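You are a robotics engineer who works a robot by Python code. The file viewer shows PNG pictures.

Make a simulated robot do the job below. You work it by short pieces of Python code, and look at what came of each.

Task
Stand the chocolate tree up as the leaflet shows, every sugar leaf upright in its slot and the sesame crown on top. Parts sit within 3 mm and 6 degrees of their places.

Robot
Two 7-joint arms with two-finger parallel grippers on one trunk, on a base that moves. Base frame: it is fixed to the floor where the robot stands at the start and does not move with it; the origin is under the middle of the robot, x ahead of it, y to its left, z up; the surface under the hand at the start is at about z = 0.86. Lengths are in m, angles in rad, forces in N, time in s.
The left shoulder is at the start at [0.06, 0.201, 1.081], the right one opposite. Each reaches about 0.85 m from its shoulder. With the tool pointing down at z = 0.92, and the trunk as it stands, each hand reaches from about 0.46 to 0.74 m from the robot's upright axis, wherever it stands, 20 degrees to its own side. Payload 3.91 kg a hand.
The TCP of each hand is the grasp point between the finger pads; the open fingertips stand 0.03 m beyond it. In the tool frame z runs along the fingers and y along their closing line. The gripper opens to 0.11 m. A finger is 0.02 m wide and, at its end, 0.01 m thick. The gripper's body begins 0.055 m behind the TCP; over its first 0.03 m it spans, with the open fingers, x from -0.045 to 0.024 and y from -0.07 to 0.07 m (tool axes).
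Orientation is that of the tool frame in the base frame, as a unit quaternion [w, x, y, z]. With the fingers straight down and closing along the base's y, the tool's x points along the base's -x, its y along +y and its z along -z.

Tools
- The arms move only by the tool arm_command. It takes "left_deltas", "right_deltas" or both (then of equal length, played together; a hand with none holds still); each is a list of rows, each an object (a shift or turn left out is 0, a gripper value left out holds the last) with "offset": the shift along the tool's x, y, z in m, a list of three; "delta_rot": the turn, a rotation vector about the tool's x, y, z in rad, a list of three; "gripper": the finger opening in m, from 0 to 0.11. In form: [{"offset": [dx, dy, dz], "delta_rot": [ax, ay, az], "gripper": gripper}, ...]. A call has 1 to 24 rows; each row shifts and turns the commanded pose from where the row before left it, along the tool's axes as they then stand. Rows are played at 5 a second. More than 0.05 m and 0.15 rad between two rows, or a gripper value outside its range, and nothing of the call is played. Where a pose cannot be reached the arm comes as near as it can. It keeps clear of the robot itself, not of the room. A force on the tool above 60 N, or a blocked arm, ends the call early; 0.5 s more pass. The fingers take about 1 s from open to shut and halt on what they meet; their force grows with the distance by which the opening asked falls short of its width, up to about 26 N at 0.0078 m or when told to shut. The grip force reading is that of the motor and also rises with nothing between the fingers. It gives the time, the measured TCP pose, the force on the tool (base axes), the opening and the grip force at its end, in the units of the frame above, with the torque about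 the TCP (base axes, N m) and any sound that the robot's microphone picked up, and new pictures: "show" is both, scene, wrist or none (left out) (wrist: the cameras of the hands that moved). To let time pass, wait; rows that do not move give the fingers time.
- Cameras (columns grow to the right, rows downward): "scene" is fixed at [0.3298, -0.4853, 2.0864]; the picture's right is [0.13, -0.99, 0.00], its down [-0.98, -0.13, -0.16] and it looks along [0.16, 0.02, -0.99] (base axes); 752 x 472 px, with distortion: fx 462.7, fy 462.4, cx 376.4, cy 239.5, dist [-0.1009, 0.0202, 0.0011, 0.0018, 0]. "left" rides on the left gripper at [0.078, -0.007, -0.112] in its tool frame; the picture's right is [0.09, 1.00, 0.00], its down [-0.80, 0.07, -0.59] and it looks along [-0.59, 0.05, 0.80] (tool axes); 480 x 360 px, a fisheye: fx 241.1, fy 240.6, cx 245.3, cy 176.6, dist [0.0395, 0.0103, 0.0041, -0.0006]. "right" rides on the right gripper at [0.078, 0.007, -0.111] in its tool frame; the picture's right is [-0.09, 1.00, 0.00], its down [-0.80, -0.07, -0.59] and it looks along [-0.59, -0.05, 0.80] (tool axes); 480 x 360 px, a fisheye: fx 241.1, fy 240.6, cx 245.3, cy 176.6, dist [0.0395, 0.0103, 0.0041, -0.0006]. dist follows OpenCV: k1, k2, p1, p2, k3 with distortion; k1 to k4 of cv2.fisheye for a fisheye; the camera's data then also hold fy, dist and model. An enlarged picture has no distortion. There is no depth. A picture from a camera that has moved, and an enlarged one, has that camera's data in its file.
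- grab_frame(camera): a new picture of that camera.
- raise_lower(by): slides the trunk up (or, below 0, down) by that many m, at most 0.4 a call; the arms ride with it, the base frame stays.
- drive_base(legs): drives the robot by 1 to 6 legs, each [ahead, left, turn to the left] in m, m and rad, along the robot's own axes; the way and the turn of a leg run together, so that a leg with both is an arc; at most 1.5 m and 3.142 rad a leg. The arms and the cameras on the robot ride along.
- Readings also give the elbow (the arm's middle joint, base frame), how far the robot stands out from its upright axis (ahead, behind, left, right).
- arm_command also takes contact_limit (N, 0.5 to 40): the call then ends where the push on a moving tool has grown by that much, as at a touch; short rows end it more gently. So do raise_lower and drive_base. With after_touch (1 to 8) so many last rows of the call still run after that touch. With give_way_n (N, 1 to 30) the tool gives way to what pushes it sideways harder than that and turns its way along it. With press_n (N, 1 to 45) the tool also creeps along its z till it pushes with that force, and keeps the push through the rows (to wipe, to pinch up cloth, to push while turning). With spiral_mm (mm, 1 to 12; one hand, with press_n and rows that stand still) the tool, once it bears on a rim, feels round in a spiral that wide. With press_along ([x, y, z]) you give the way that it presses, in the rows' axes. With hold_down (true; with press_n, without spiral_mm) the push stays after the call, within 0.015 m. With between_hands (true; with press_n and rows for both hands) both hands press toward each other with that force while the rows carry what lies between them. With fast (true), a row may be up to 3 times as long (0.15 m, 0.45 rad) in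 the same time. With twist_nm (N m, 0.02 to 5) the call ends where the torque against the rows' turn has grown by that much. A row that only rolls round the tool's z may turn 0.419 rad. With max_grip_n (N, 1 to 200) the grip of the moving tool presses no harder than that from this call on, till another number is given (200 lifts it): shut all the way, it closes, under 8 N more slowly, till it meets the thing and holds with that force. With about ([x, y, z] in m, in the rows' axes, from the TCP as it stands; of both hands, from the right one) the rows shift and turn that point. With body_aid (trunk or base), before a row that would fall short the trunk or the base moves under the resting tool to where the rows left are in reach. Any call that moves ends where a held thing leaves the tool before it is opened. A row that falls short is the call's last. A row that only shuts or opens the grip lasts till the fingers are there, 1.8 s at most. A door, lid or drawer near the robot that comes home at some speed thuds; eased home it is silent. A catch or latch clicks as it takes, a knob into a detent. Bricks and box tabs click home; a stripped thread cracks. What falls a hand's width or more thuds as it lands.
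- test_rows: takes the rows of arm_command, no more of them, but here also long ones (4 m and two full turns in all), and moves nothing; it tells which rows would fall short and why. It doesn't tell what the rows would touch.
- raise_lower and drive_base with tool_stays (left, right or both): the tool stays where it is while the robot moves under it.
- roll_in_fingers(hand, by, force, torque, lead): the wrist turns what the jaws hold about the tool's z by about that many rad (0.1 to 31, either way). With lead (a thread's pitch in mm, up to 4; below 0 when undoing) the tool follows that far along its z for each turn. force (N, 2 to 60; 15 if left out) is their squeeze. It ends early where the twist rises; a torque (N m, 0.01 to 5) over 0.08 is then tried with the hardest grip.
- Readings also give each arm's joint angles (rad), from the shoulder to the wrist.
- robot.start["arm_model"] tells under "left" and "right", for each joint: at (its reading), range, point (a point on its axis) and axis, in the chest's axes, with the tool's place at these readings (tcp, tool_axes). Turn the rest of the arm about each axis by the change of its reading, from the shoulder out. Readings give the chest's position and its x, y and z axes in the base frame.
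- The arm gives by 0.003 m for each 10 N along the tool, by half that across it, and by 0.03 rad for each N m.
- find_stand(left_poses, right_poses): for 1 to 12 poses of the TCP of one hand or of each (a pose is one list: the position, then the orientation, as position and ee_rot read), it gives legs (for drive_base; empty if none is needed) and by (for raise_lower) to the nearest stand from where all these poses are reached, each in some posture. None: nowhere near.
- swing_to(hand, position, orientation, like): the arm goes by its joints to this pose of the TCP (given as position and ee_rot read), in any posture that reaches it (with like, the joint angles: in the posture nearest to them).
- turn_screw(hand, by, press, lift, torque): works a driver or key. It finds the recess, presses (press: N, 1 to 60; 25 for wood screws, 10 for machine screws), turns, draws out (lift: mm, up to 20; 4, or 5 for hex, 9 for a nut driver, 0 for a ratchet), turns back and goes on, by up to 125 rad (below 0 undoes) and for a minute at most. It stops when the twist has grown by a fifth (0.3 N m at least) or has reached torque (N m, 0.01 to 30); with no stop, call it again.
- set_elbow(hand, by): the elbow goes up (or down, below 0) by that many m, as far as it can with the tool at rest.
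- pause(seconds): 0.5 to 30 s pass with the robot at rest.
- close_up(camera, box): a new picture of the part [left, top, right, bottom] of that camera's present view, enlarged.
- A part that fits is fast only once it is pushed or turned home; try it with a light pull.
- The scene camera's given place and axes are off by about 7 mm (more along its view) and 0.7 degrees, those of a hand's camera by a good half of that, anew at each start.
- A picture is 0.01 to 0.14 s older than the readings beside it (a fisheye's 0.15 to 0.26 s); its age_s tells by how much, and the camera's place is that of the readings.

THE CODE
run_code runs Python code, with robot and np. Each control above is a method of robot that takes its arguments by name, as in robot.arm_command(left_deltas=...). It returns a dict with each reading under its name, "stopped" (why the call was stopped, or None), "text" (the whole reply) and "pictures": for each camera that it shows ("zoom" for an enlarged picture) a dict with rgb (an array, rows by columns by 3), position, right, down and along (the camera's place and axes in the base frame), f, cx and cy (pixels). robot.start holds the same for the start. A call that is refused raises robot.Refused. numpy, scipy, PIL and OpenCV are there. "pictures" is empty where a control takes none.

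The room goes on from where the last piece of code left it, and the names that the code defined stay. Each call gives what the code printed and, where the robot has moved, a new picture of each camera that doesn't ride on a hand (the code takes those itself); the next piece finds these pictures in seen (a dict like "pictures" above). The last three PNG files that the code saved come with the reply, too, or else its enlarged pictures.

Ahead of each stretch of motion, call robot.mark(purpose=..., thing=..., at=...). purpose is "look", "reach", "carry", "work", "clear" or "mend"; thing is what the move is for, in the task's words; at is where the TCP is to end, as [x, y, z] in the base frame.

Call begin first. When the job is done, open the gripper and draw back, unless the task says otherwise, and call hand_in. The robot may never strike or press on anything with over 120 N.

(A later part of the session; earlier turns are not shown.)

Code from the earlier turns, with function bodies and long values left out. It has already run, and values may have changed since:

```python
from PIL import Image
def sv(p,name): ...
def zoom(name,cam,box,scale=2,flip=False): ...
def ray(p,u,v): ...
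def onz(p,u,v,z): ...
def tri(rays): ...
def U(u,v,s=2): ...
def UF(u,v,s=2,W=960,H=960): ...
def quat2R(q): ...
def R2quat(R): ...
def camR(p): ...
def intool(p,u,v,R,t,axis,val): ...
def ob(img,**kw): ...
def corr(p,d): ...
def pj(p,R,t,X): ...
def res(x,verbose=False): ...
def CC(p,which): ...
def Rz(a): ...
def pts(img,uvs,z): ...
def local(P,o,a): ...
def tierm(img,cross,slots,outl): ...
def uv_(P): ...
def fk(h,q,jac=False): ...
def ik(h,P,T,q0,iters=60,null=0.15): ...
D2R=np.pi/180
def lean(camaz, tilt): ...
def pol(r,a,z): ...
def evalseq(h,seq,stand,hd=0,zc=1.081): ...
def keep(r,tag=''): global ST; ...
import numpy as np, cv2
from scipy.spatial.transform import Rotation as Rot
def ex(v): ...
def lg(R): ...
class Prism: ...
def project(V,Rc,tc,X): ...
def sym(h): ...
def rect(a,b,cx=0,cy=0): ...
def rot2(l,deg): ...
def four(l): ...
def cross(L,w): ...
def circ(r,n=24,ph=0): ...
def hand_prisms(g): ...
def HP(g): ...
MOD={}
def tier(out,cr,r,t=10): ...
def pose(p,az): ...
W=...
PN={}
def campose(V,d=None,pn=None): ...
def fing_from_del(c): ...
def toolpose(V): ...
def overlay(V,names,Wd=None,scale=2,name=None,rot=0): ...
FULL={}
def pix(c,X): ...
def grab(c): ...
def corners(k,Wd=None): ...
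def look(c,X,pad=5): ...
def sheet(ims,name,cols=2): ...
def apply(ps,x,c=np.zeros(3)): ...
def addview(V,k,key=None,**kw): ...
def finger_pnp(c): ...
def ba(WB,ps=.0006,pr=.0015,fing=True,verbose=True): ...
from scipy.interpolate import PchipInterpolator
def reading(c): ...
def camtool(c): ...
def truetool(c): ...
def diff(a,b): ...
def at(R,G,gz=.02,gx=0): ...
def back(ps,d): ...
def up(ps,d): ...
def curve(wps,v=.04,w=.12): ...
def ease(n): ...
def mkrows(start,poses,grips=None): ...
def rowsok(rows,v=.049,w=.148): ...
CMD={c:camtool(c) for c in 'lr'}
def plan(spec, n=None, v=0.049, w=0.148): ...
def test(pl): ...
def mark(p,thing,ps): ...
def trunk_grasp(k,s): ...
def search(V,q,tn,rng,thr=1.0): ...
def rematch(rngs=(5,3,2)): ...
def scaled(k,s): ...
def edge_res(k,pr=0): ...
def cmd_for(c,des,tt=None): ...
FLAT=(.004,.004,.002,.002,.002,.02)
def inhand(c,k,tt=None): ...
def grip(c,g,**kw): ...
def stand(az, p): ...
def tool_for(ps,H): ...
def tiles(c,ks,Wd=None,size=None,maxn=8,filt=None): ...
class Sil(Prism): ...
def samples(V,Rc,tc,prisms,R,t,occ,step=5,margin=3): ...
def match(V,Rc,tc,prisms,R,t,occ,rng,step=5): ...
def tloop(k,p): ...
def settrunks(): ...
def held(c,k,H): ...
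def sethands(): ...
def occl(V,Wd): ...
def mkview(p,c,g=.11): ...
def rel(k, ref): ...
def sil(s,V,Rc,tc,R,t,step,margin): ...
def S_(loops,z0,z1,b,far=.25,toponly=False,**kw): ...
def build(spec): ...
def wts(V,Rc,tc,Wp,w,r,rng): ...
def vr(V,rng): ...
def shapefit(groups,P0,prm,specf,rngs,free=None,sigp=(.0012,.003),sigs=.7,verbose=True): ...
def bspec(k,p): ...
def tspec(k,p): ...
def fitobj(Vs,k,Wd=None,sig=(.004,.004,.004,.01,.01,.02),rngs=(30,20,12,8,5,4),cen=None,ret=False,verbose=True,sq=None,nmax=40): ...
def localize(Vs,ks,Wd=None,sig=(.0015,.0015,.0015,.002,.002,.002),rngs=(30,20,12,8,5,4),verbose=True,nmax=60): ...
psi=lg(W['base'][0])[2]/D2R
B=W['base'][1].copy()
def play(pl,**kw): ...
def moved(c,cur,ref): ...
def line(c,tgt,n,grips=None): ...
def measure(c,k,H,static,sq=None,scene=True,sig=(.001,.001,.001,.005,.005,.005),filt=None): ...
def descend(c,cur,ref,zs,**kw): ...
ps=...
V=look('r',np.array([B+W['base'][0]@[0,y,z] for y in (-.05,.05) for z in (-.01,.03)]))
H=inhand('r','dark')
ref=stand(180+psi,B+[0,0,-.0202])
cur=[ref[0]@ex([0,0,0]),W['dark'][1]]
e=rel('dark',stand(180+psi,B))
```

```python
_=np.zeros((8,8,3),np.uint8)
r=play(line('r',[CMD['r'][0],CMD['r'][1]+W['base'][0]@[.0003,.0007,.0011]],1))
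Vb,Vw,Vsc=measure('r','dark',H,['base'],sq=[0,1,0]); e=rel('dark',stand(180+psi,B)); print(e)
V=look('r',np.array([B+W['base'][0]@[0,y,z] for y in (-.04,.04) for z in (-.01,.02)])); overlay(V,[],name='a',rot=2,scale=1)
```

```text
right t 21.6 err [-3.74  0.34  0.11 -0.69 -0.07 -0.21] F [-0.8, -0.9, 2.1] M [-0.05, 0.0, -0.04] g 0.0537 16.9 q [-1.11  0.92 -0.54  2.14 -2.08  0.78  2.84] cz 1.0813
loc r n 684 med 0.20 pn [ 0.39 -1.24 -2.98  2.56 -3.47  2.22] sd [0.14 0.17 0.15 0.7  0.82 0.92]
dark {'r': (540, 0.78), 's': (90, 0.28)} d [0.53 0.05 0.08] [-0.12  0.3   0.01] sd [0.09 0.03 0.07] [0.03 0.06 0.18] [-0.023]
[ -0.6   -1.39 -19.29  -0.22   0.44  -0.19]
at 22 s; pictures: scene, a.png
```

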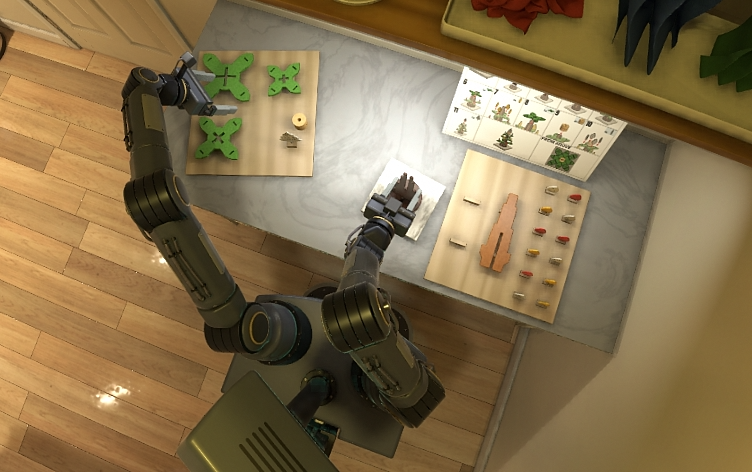

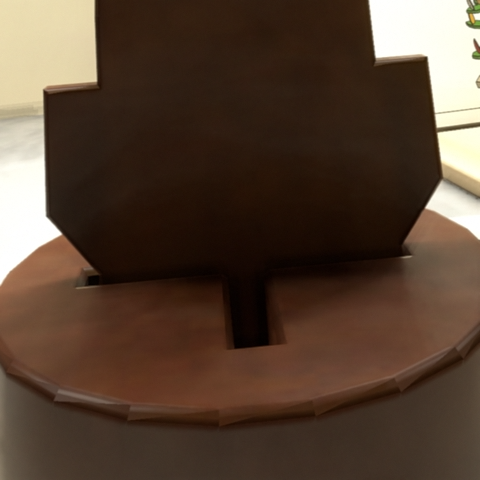

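```python
p=[CMD['r'][0],CMD['r'][1]+W['base'][0]@[.0003,-.0002,.0012]]
r=play({'r':(mkrows(CMD['r'],[p,p]),[p,p],None)})
Vb,Vw,Vsc=measure('r','dark',H,['base'],sq=[0,1,0]); e=rel('dark',stand(180+psi,B)); print(e)
V=look('r',np.array([B+W['base'][0]@[0,y,z] for y in (-.04,.04) for z in (-.01,.02)])); overlay(V,[],name='a',rot=2,scale=1)
```

```text
right t 22.1 err [-3.73  1.15 -0.99 -0.69  0.02 -0.16] F [0.5, -0.8, -0.3] M [-0.04, -0.04, -0.02] g 0.0537 17.4 q [-1.11  0.92 -0.54  2.14 -2.08  0.78  2.84] cz 1.0811
loc r n 680 med 0.16 pn [ 0.76 -1.52 -2.79  0.15 -1.92  1.36] sd [0.13 0.16 0.15 0.68 0.81 0.92]
dark {'r': (538, 0.76), 's': (87, 0.21)} d [ 0.15  0.16 -0.01] [-0.14  0.27  0.02] sd [0.08 0.03 0.07] [0.03 0.06 0.18] [-0.025]
[ -0.6   -1.34 -19.26  -0.4    0.55  -0.18]
at 22 s; pictures: scene, a.png
```

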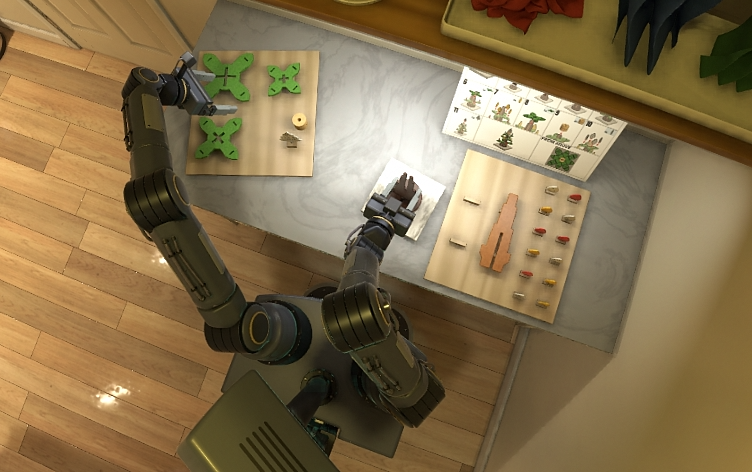

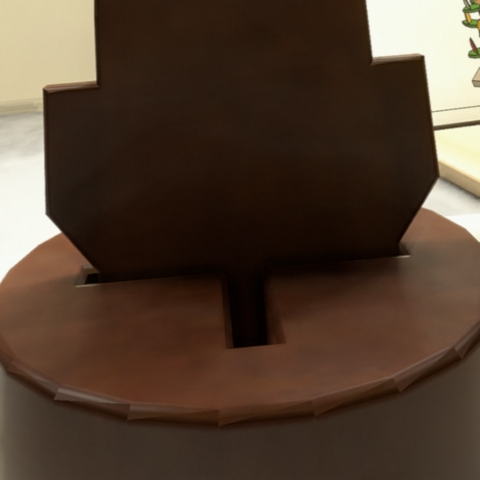

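```python
mark('clear','dark trunk',back(CMD['r'],.045))
grip('r',.072)
gl=trunk_grasp('light',.106)
pl=plan({'r':([back(CMD['r'],.045),at(lean(176,25),[.665,-.50,1.02]),up(back(gl,.07),.025),back(gl,.045)],.076)},v=.045,w=.14); t=test(pl)
for ps in pl['r'][1]: print((ps[1]+ps[0]@[0,0,.03]).round(3),(ps[1]+ps[0]@[.09,0,-.12]).round(3))
Vs=tiles('s',['dark']); sethands(); W['dark']=fitobj(Vs,'dark',sig=(.001,.001,.0003,.01,.01,.005),cen=np.zeros(3)); print(rel('dark',stand(180+psi,B)))
overlay(Vs[0],['dark'],name='a',scale=1)
```

```text
grip 22.9 0.0717 0.1 [0.2, -0.3, -0.8] None
22 rows: every row is in reach
[ 0.718 -0.364  0.978] [ 0.546 -0.335  0.959]
[ 0.698 -0.361  0.986] [ 0.526 -0.332  0.968]
[ 0.685 -0.359  0.995] [ 0.514 -0.33   0.977]
[ 0.684 -0.367  1.001] [ 0.512 -0.339  0.989]
[ 0.683 -0.382  1.005] [ 0.51  -0.357  1.008]
[ 0.681 -0.404  1.009] [ 0.508 -0.381  1.029]
[ 0.678 -0.429  1.01 ] [ 0.509 -0.41   1.053]
[ 0.675 -0.455  1.011] [ 0.513 -0.44   1.075]
[ 0.672 -0.48   1.012] [ 0.518 -0.468  1.094]
[ 0.669 -0.5    1.011] [ 0.525 -0.49   1.109]
[ 0.67  -0.519  1.009] [ 0.536 -0.511  1.122]
[ 0.676 -0.54   1.006] [ 0.557 -0.533  1.134]
[ 0.685 -0.561  1.003] [ 0.584 -0.556  1.146]
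[ 0.696 -0.582  0.999] [ 0.615 -0.578  1.154]
[ 0.709 -0.601  0.994] [ 0.648 -0.599  1.158]
[ 0.721 -0.617  0.988] [ 0.678 -0.616  1.157]
[ 0.731 -0.629  0.981] [ 0.702 -0.629  1.153]
[ 0.737 -0.637  0.972] [ 0.717 -0.637  1.146]
[ 0.739 -0.639  0.961] [ 0.721 -0.639  1.135]
[ 0.734 -0.639  0.939] [ 0.716 -0.639  1.113]
[ 0.73  -0.639  0.922] [ 0.712 -0.639  1.096]
[ 0.729 -0.639  0.916] [ 0.71  -0.639  1.09 ]
dark {'s': (80, 0.86)} d [ 0.04 -0.38 -0.  ] [0.16 0.35 0.04] sd [0.31 0.28 0.3 ] [0.1  0.09 0.24] 
[ -0.49  -1.71 -19.26  -0.31   0.92  -0.14]
at 23 s; pictures: scene, a.png
```

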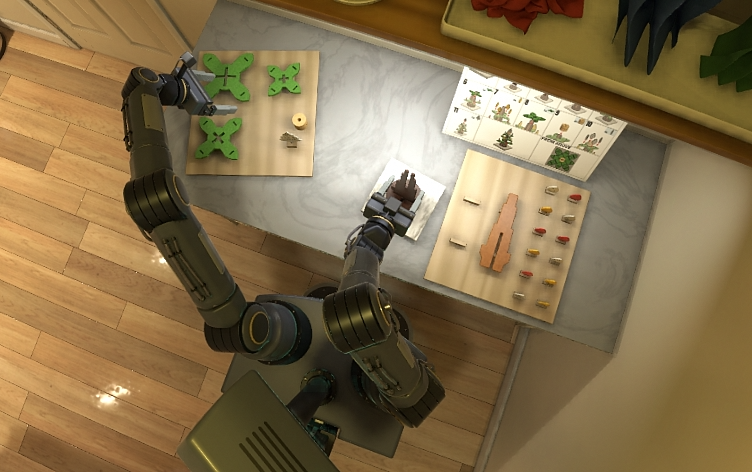

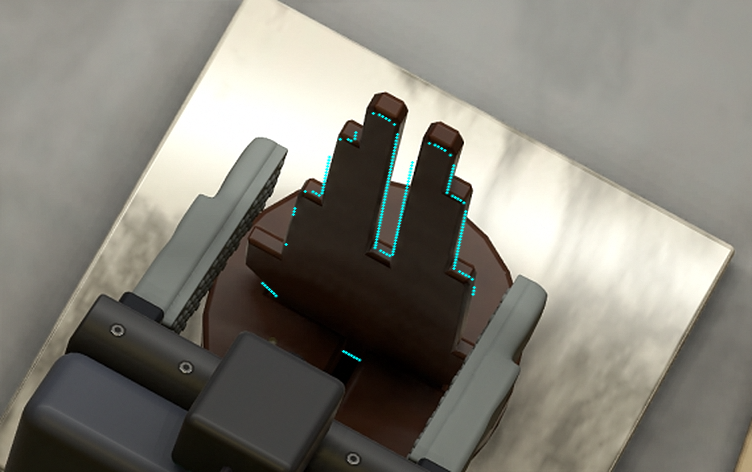

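```python
pl=plan({'r':([back(CMD['r'],.055),at(lean(176,25),[.655,-.50,1.025]),up(back(gl,.07),.025),back(gl,.04)],.076)},v=.045,w=.14); print(len(pl['r'][0]))
mark('reach','light trunk',gl)
r=play(pl)
Vw=tiles('r',['light']); W['light']=fitobj(Vw,'light',sig=FLAT,rngs=(60,40,20,12,8,5,4))
print('off',diff(truetool('r'),back(trunk_grasp('light',.106),.04)))
Vs=tiles('s',['dark']); W['dark']=apply(stand(180+psi,B+[0,-.001,-.0194]),np.r_[0,0,0,W['base'][0]@[0,.045,0]])
W['dark']=fitobj(Vs,'dark',sig=(.001,.001,.0003,.01,.01,.01),cen=np.zeros(3)); print(rel('dark',stand(180+psi,B)))
sheet([overlay(Vs[0],['dark'],scale=1),overlay(look('r',corners('light')),['light'],scale=1)],'a',2)
```

```text
22
right t 27.8 err [-0.79 -0.66  1.5  -0.26  0.1   0.05] F [0.1, -1.4, 0.7] M [-0.01, 0.01, -0.01] g 0.0758 0.1 q [-0.02  0.96 -0.37  1.03 -0.12  1.55 -0.15] cz 1.081
light {'r': (1210, 0.88)} d [-0.01 -0.43  0.33] [-0.02 -0.02 -0.08] sd [0.14 0.04 0.26] [0.11 0.11 0.05] 
off [-0.61  0.17  1.41 -0.26  0.1   0.13]
dark {'s': (143, 0.17)} d [-0.47  1.05 -0.  ] [ 0.01  0.01 -0.07] sd [0.16 0.15 0.3 ] [0.06 0.06 0.17] 
[ -0.48  -0.03 -19.4    0.01   2.59  -0.07]
at 28 s; pictures: scene, a.png
```

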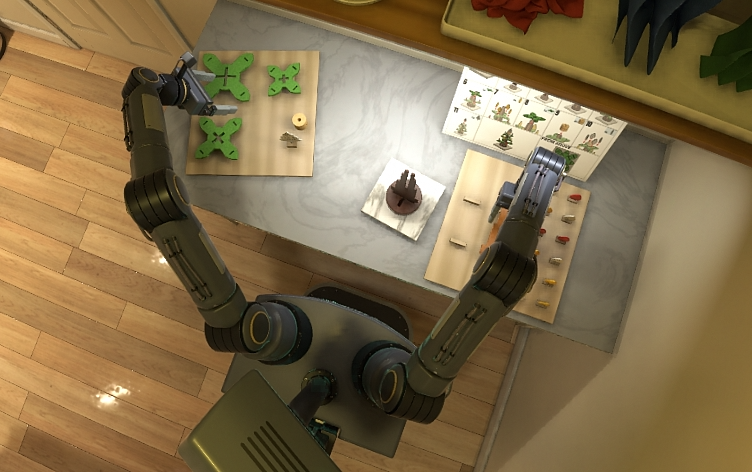

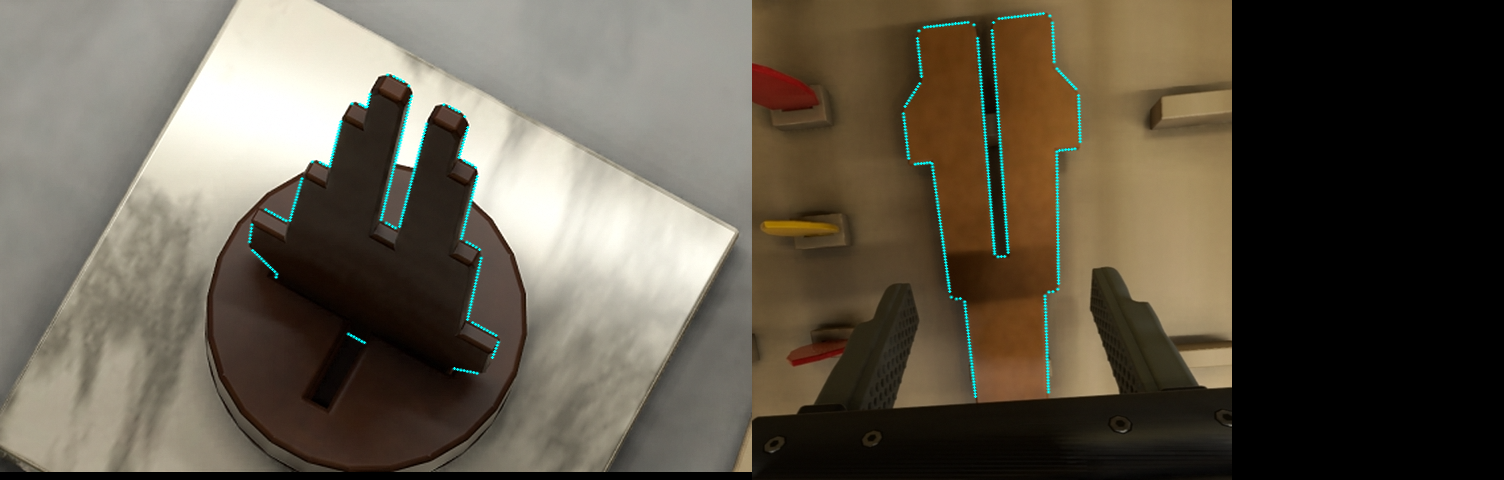

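```python
def view(name,*ims): sheet(list(ims),name,min(len(ims),3))
gl=trunk_grasp('light',.106); r=play(plan({'r':([cmd_for('r',gl)],None)},n=3))
Vw=tiles('r',['light']); W['light']=fitobj(Vw,'light',sig=FLAT,rngs=(40,20,12,8,5,4))
off=diff(truetool('r'),trunk_grasp('light',.106)); print('off',off); H0=inhand('r','light'); print(H0[1])
sheet([overlay(V,['light'],scale=1) for V in Vw],'a',3)
if abs(off[1])<1.2 and abs(off[2])<3:
    grip('r',0,max_grip_n=20); sethands(); held('r','light',H0)
    Vw=tiles('r',['light']); W['light']=fitobj(Vw,'light',sig=(.001,.001,.0005,.005,.005,.01),sq=[0,1,0]); H=inhand('r','light'); print(H[1])
    sheet([overlay(V,['light'],scale=1) for V in Vw],'b',3)
```

```text
right t 28.9 err [-0.7   1.89  0.88 -0.35 -0.11  0.24] F [0.3, 0.6, -0.2] M [0.0, 0.01, -0.03] g 0.0758 0.1 q [-0.    0.98 -0.36  1.13 -0.13  1.42 -0.14] cz 1.081
light {'r': (1167, 0.58)} d [-0.32  1.72 -0.46] [-0.    0.    0.11] sd [0.12 0.04 0.19] [0.11 0.11 0.05] 
off [ 0.41  0.79 -0.17 -0.09 -0.21  0.09]
[ 0.0967 -0.0006  0.0625]
grip 30.0 0.0536 13.4 [0.2, 0.1, -0.5] None
light {'r': (1086, 1.14)} d [0.04 0.7  0.07] [ 0.02 -0.02  0.09] sd [0.14 0.05 0.32] [0.24 0.2  0.05] [-0.026]
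[ 0.0967 -0.      0.0624]
at 30 s; pictures: scene, a.png, b.png
```

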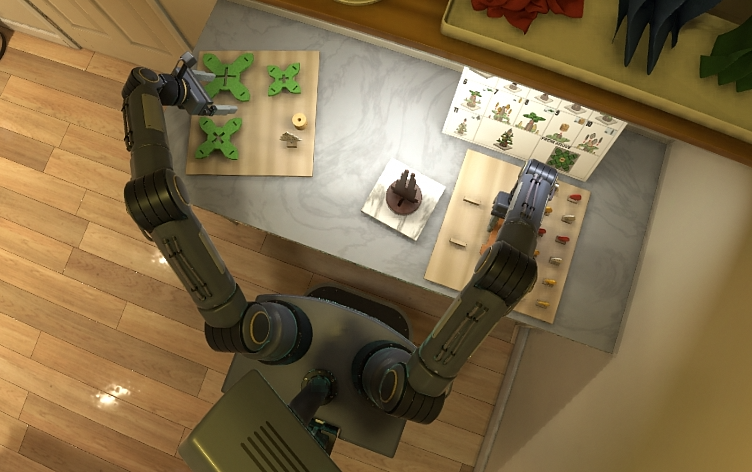

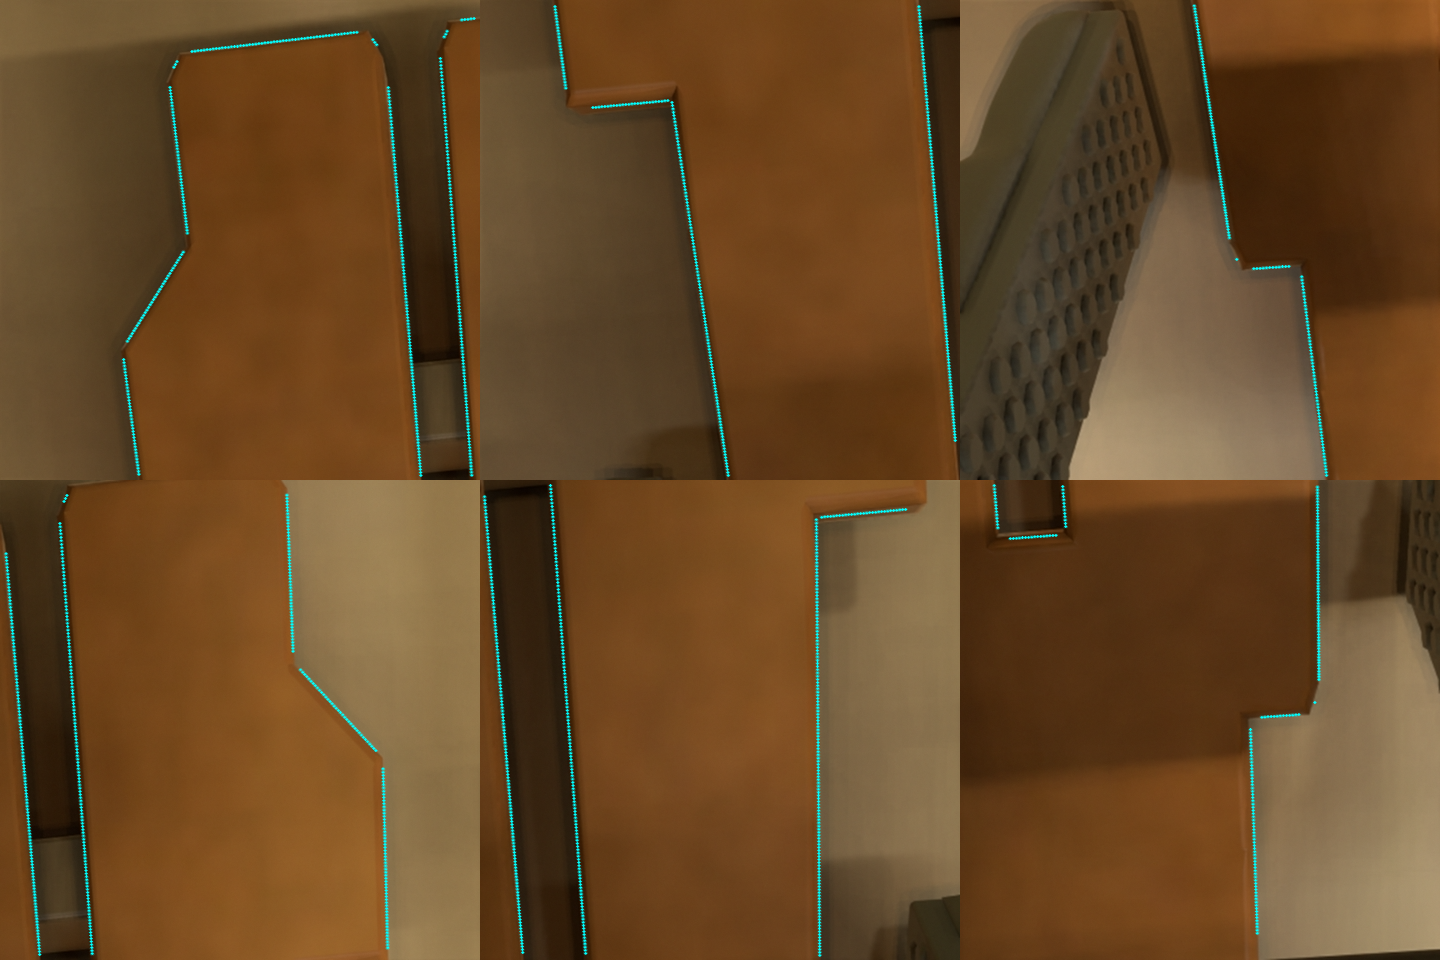

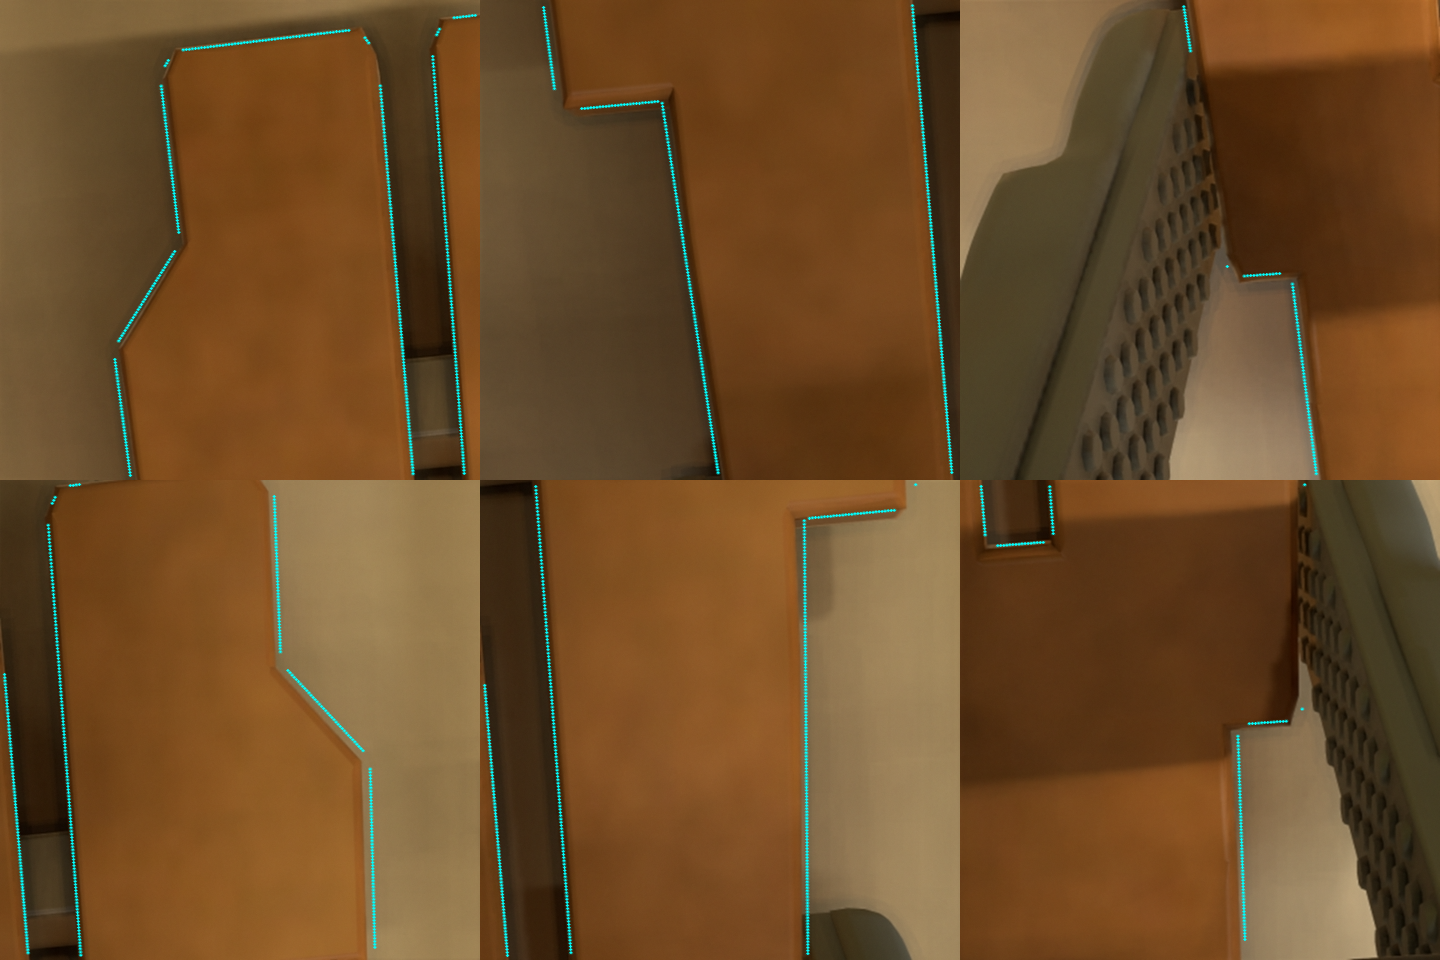

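```python
Rb=W['base'][0]; F0=B+[0,0,-.0194]
def lightat(s,dx=0,dy=0): return stand(270+psi,F0+Rb@[dx,dy,s])
hov=tool_for(lightat(.2116+.008,.0045),H)
p1=up(CMD['r'],.045); p2=at(lean(212,18),[.715,-.575,1.09],.02); p3=tool_for(lightat(.2116+.03,.0045,-.035),H)
pl=plan({'r':([p1,p2,p3,hov],None)},v=.045,w=.145); test(pl)
def cloud(prs,R,t,d=.004): return np.array([R@(a+f*(b-a))+t for pr in prs for a,b in pr.segs() for f in np.linspace(0,1,max(2,int(np.linalg.norm(b-a)/d)))])
from scipy.spatial import cKDTree
tr=cKDTree(cloud(MOD['dark'],*W['dark'])); Lc=cloud(MOD['light'],*H)
print([round(float(tr.query(Lc@ps[0].T+ps[1])[0].min()),3) for ps in pl['r'][1]])
print([round(float((Lc@ps[0].T+ps[1])[:,2].min()),3) for ps in pl['r'][1]])
```

```text
26 rows: every row is in reach
[0.201, 0.201, 0.201, 0.202, 0.203, 0.205, 0.203, 0.197, 0.188, 0.179, 0.169, 0.162, 0.159, 0.155, 0.15, 0.146, 0.136, 0.125, 0.109, 0.088, 0.068, 0.051, 0.037, 0.022, 0.012, 0.009]
[0.89, 0.908, 0.932, 0.953, 0.968, 0.978, 0.985, 0.991, 0.996, 1.002, 1.01, 1.019, 1.029, 1.039, 1.049, 1.06, 1.071, 1.083, 1.094, 1.104, 1.112, 1.118, 1.12, 1.111, 1.102, 1.098]
at 30 s; pictures: scene
```

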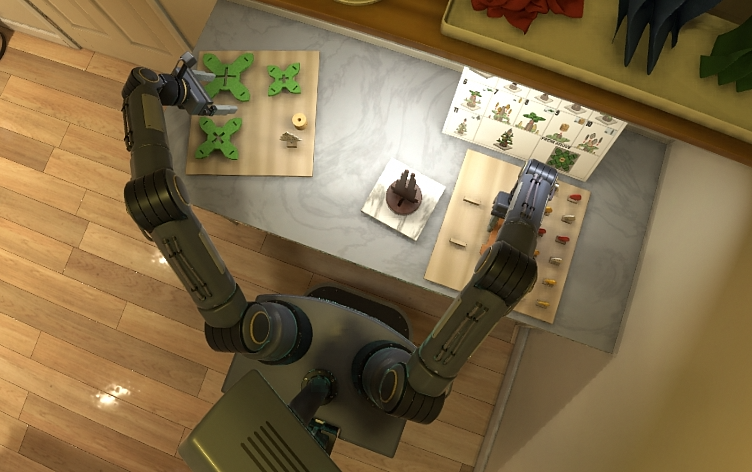

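```python
def curve(wps,v=.049,w=.148):
    Q=[Rot.from_matrix(p[0]).as_quat() for p in wps]; L=[0]
    for a,b in zip(wps,wps[1:]): L.append(L[-1]+max(np.hypot(np.linalg.norm(b[1]-a[1])/v,np.linalg.norm(lg(b[0]@a[0].T))/w),1e-3))
    for i in range(1,len(Q)):
        if Q[i]@Q[i-1]<0: Q[i]=-Q[i]
    fp=PchipInterpolator(L,[p[1] for p in wps]); fq=PchipInterpolator(L,Q); s=np.linspace(0,L[-1],300); P=fp(s); Rr=Rot.from_quat(fq(s))
    a=np.linalg.norm(np.diff(P,axis=0),axis=1)/v; b=(Rr[:-1].inv()*Rr[1:]).magnitude()/w; cs=np.r_[0,np.cumsum((a**4+b**4)**.25+1e-3*L[-1]/300)]
    def f(x):
        y=np.interp(x*cs[-1],cs,s); return [Rot.from_quat(fq(y)).as_matrix(),fp(y)]
    return f,cs[-1]
pl=plan({'r':([p1,p2,p3,hov],None)},v=.047,w=.147); print(len(pl['r'][0]))
print([round(float(tr.query(Lc@ps[0].T+ps[1])[0].min()),3) for ps in pl['r'][1]])
mark('carry','light trunk',tool_for(lightat(0),H))
r=play(pl); held('r','light',H)
Image.fromarray(FULL['r']['rgb'][::-1,::-1]).resize((960,720)).save('a.png')
Vs=tiles('s',['light','dark']); sheet([overlay(V,['dark','light'],scale=1) for V in Vs],'b',2)
```

```text
21
[0.201, 0.201, 0.202, 0.205, 0.205, 0.199, 0.191, 0.181, 0.168, 0.16, 0.156, 0.151, 0.147, 0.138, 0.127, 0.109, 0.082, 0.049, 0.026, 0.013, 0.009]
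right t 34.7 err [-4.06  2.14 -0.77 -0.37 -0.06 -0.17] F [0.0, -0.7, -0.4] M [0.01, 0.0, 0.01] g 0.0527 16.9 q [-0.03  0.35  0.1   1.55  0.81  1.09 -1.65] cz 1.0813
at 35 s; pictures: scene, a.png, b.png
```

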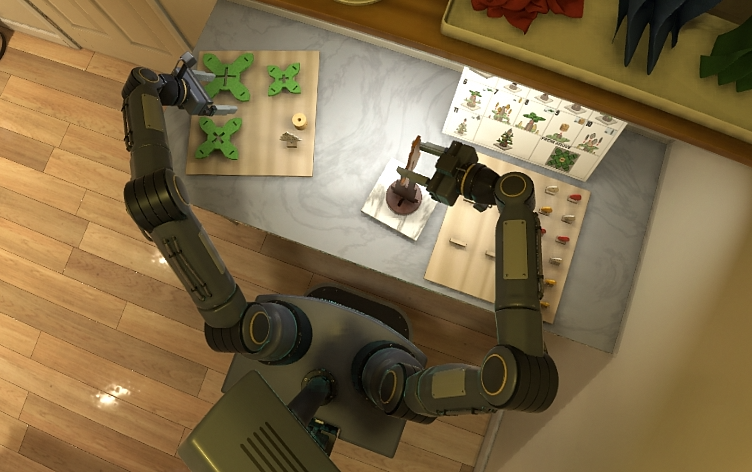

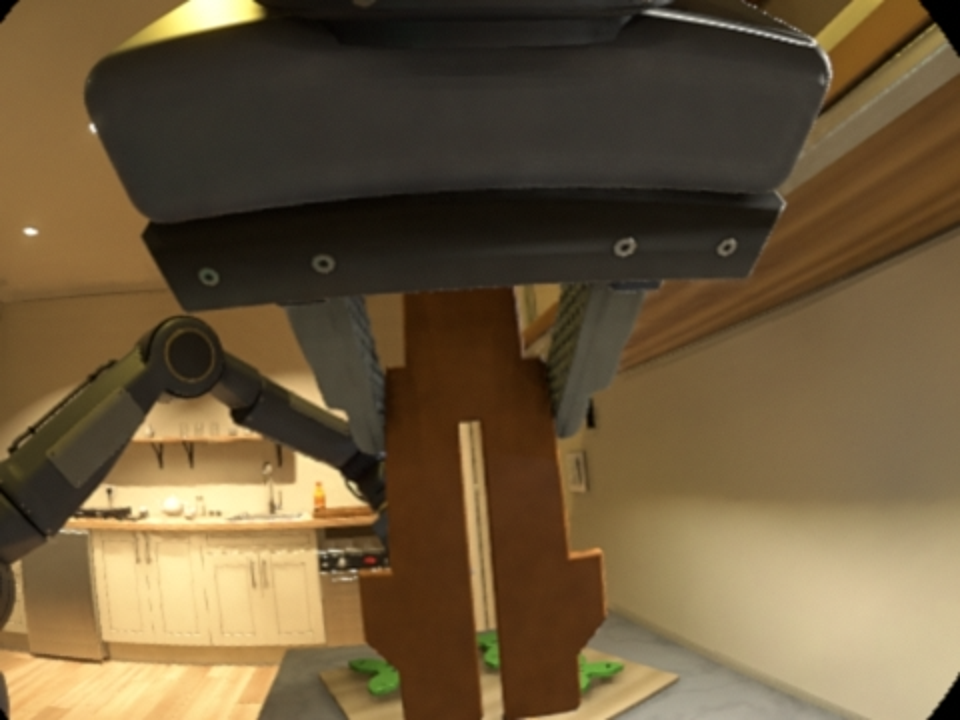

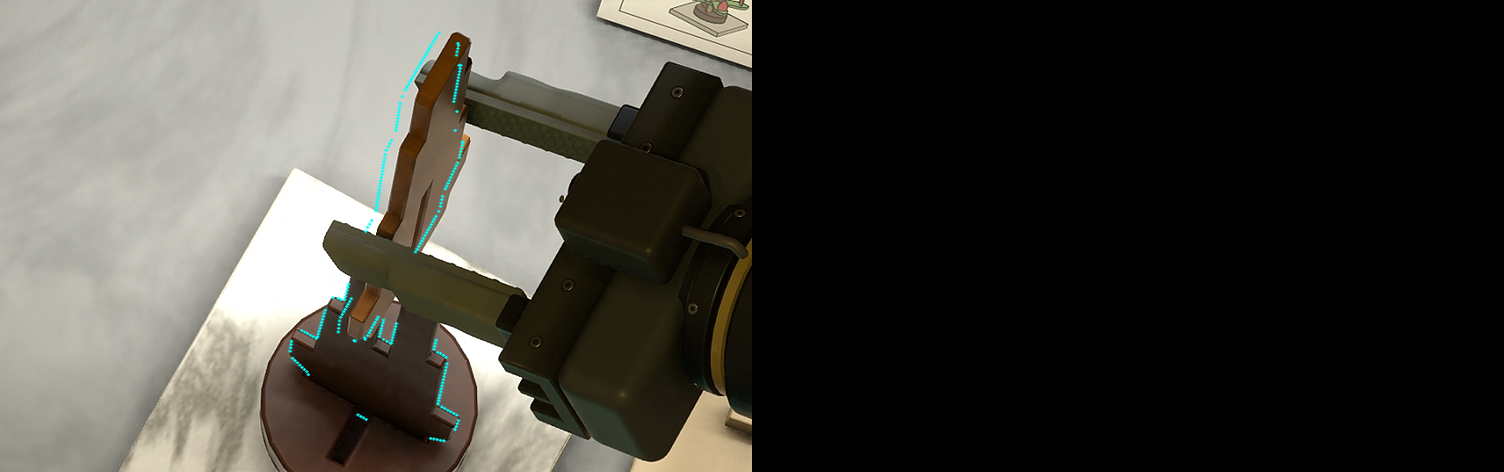

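```python
Vw=tiles('r',['light']); W['light']=fitobj(Vw,'light',sig=(.001,.001,.001,.02,.02,.02),sq=[0,1,0]); H1=inhand('r','light'); print(H1[1],H[1],lg(H1[0]@H[0].T)/D2R)
print('by wrist',rel('light',lightat(0)))
Vs=tiles('s',['light'],size=50)
W['light']=fitobj(Vs,'light',sig=(.002,.004,.001,.015,.004,.005),rngs=(70,50,30,20,12,8,5,4),sq=[0,1,0]); print('by scene',rel('light',lightat(0)))
print('dark',rel('dark',stand(180+psi,F0)))
sheet([overlay(V,['dark','light'],scale=1) for V in Vs],'b',2)
```

```text
light {'r': (1055, 0.39)} d [ 0.11 -0.29  0.46] [-0.35  0.05 -0.1 ] sd [0.1  0.42 0.17] [0.33 0.08 0.34] [-0.025]
[ 0.0966 -0.0002  0.0615] [ 0.0967 -0.      0.0624] [0.0925 0.3528 0.0268]
by wrist [  0.26  -0.36 219.37  -0.7   -0.14  -0.26]
light {'s': (210, 0.24)} d [ 1.24 -2.76 -0.06] [ 0.77 -0.08  0.  ] sd [0.4  0.06 0.98] [0.03 0.14 0.11] [-0.037]
by scene [  1.85  -1.62 219.3    0.07  -0.08  -0.26]
dark [-0.48 -0.03 -0.    0.01  2.59 -0.07]
at 35 s; pictures: b.png
```

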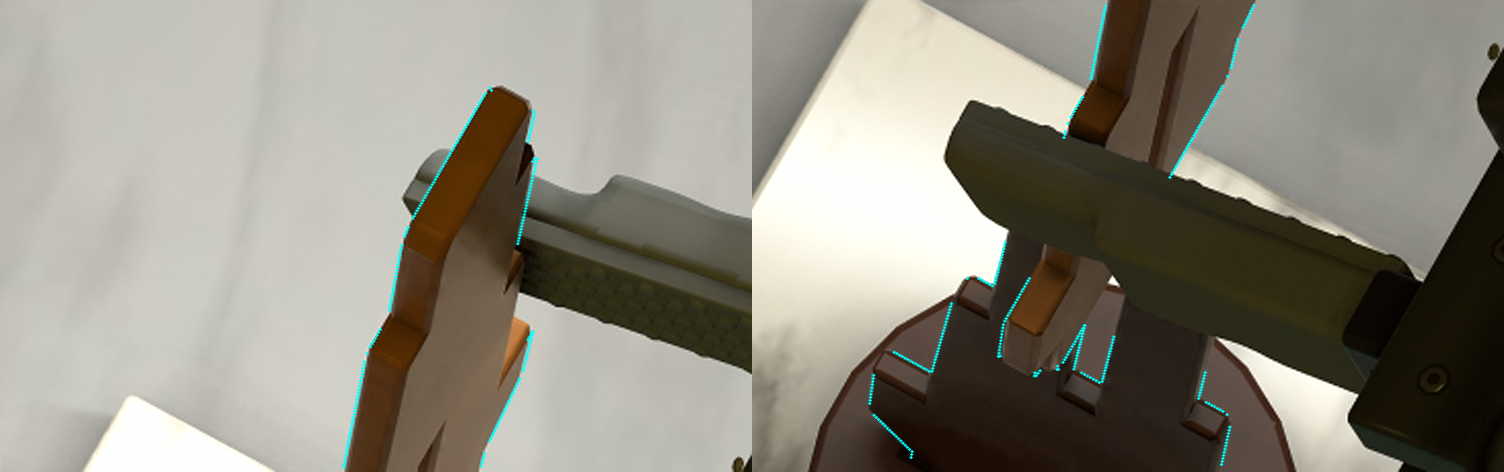

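```python
Hs=H; cur=W['light']
ss=[217,214.5,212.5,210.5,208,204,196,185,170,155,140,125,113,107,105]
ps=[moved('r',cur,lightat(s/1000,.0040)) for s in ss]
r=play({'r':(mkrows(CMD['r'],ps),ps,None)},contact_limit=3)
W['light']=lightat(.105,.004) if not r['stopped'] else W['light']
Image.fromarray(FULL['r']['rgb'][::-1,::-1]).resize((960,720)).save('a.png')
Vs=tiles('s',['light','dark'],size=60); sheet([overlay(V,['dark','light'],scale=1) for V in Vs],'b',2)
```

```text
right t 40.4 err [-1.33  0.1   0.34 -0.29 -0.12  0.06] F [-0.6, 0.2, -0.6] M [-0.02, 0.0, 0.02] g 0.0527 17.0 q [ 0.09  0.51  0.13  1.7   0.91  0.95 -1.98] cz 1.0813
at 40 s; pictures: scene, a.png, b.png
```

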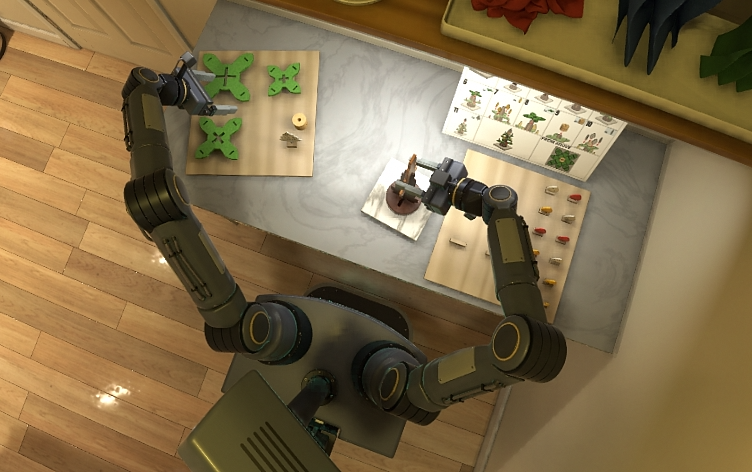

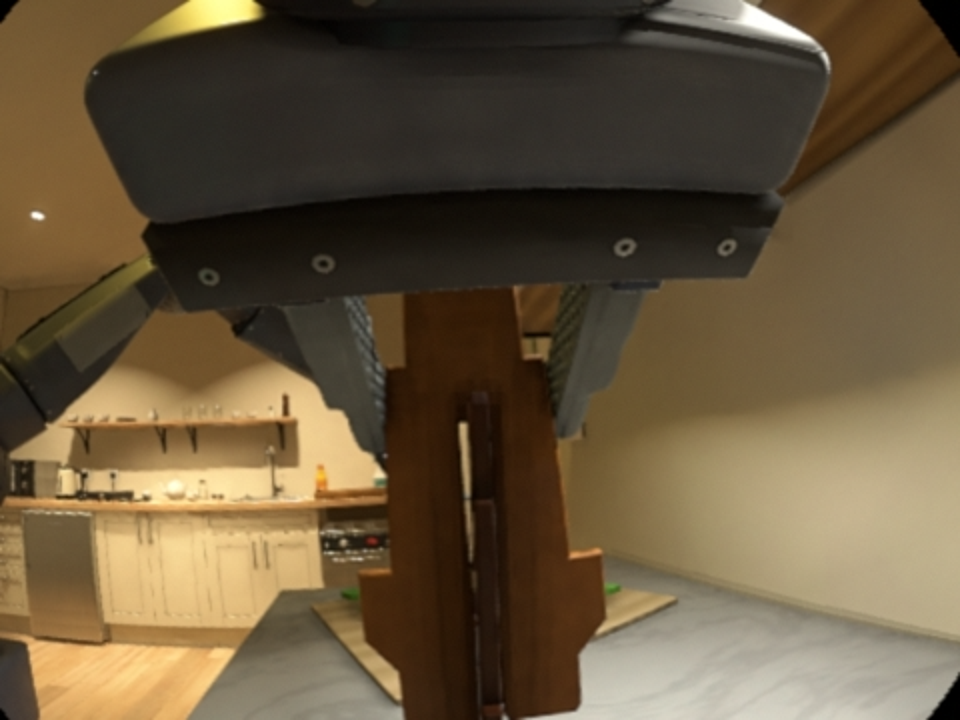

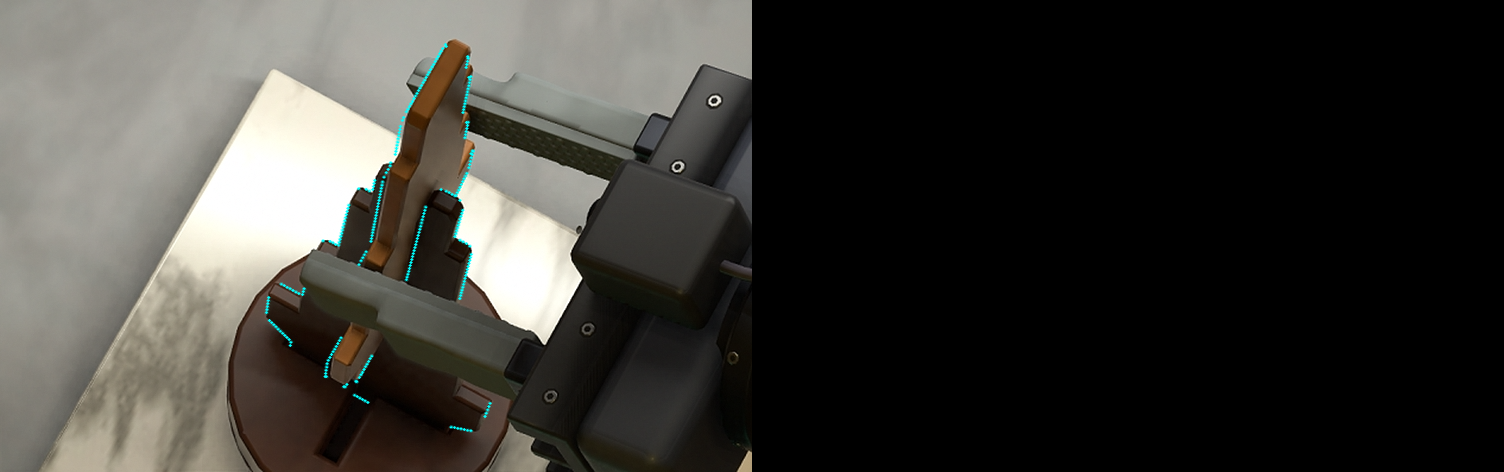

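```python
Vsd=tiles('s',['dark']); W['dark']=fitobj(Vsd,'dark',sig=(.0003,.0005,.0003,.005,.005,.005),cen=np.zeros(3),rngs=(12,8,5,4)); print('dark',rel('dark',stand(180+psi,F0)))
Vs=tiles('s',['light']); W['light']=fitobj(Vs,'light',sig=(.002,.002,.001,.005,.004,.005),rngs=(20,12,8,5,4),sq=[0,1,0]); print('light by scene',rel('light',lightat(0)))
Ls=W['light']
# put the wrist camera where the held trunk says it is, then fit the dark trunk in its view
Vw=tiles('r',['light']); pid=Vw[0]['pid']; des=tool_for(Ls,H1); cur=truetool('r'); Rc,tc=campose(Vw[0]); E=des[0]@cur[0].T
PN[pid]=np.r_[des[1]+E@(tc-cur[1])-tc,lg(E)]; sethands()
W['light']=fitobj(Vw,'light',sig=(.0005,.0005,.0005,.003,.003,.003),sq=[0,1,0],rngs=(12,8,5,4)); print('light',rel('light',lightat(0)))
Vd=tiles('r',['dark']); dk=fitobj(Vd,'dark',sig=(.003,.001,.002,.003,.006,.003),rngs=(30,20,12,8,5,4)); print('dark by wrist',np.r_[Rb.T@(dk[1]+dk[0]@[.099,0,0]-F0)*1e3])
sheet([overlay(V,['dark','light'],{**W,'dark':dk},scale=1,rot=2) for V in Vd],'a',3)
```

```text
dark {'s': (85, 0.29)} d [-0.06 -0.   -0.02] [-0.02 -0.    0.07] sd [0.12 0.15 0.29] [0.05 0.05 0.15] 
dark [-0.53 -0.04 -0.02 -0.01  2.59  0.01]
light {'s': (78, 0.2)} d [ 1.16 -0.48 -0.03] [0.01 0.01 0.16] sd [0.43 0.06 0.98] [0.03 0.17 0.12] [-0.039]
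light by scene [  5.2   -0.26 104.97   0.01   0.01   0.16]
light {'r': (758, 0.68)} d [-0.07 -0.21  0.16] [-0.03  0.05  0.  ] sd [0.07 0.28 0.14] [0.14 0.05 0.15] [-0.028]
light [  5.1   -0.55 105.12  -0.03   0.05   0.16]
dark {'r': (660, 0.45)} d [-0.53 -0.3   0.29] [ 0.01 -0.1  -0.  ] sd [0.2  0.81 0.69] [0.17 0.07 0.12] 
dark by wrist [ 3.4967 -0.4093 99.1618]
at 40 s; pictures: a.png
```

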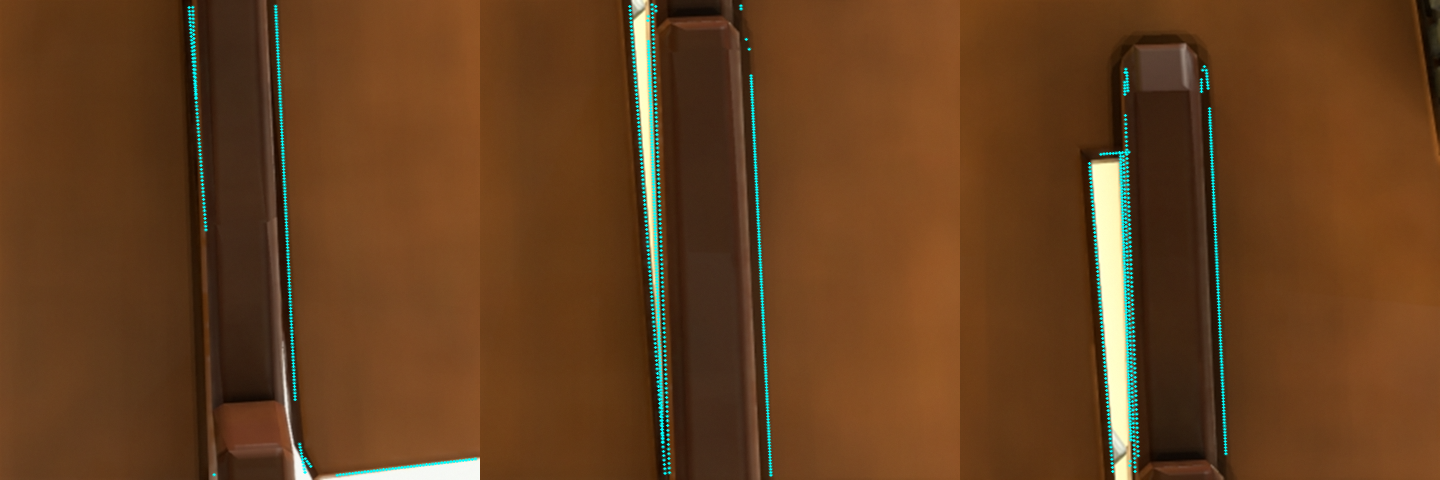

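```python
cur=[Ls[0],Ls[1]+Rb@[.0004,0,0]]
way=[(102.5,3.6),(100.5,3.6),(98.5,3.6),(96,3.6),(93,3.2),(89,2.3),(84,1.3),(78,.4),(70,0),(58,0),(45,0),(33,0),(26,0),(23.5,0)]
ps=[moved('r',cur,lightat(s/1000,x/1000)) for s,x in way]
r=play({'r':(mkrows(CMD['r'],ps),ps,None)},contact_limit=3)
if not r['stopped']:
    W['light']=lightat(.0235); W['dark']=stand(180+psi,F0)
Image.fromarray(FULL['r']['rgb'][::-1,::-1]).resize((960,720)).save('a.png')
Vs=tiles('s',['light','dark'],size=60); sheet([overlay(V,['dark','light'],scale=1) for V in Vs],'b',2)
```

```text
right t 44.7 err [-2.49  0.28  0.08 -0.22  0.04  0.17] F [0.2, -0.5, -0.1] M [0.02, -0.01, 0.06] g 0.0527 17.0 q [ 0.15  0.66  0.14  1.77  1.    0.86 -2.23] cz 1.0809
at 45 s; pictures: scene, a.png, b.png
```

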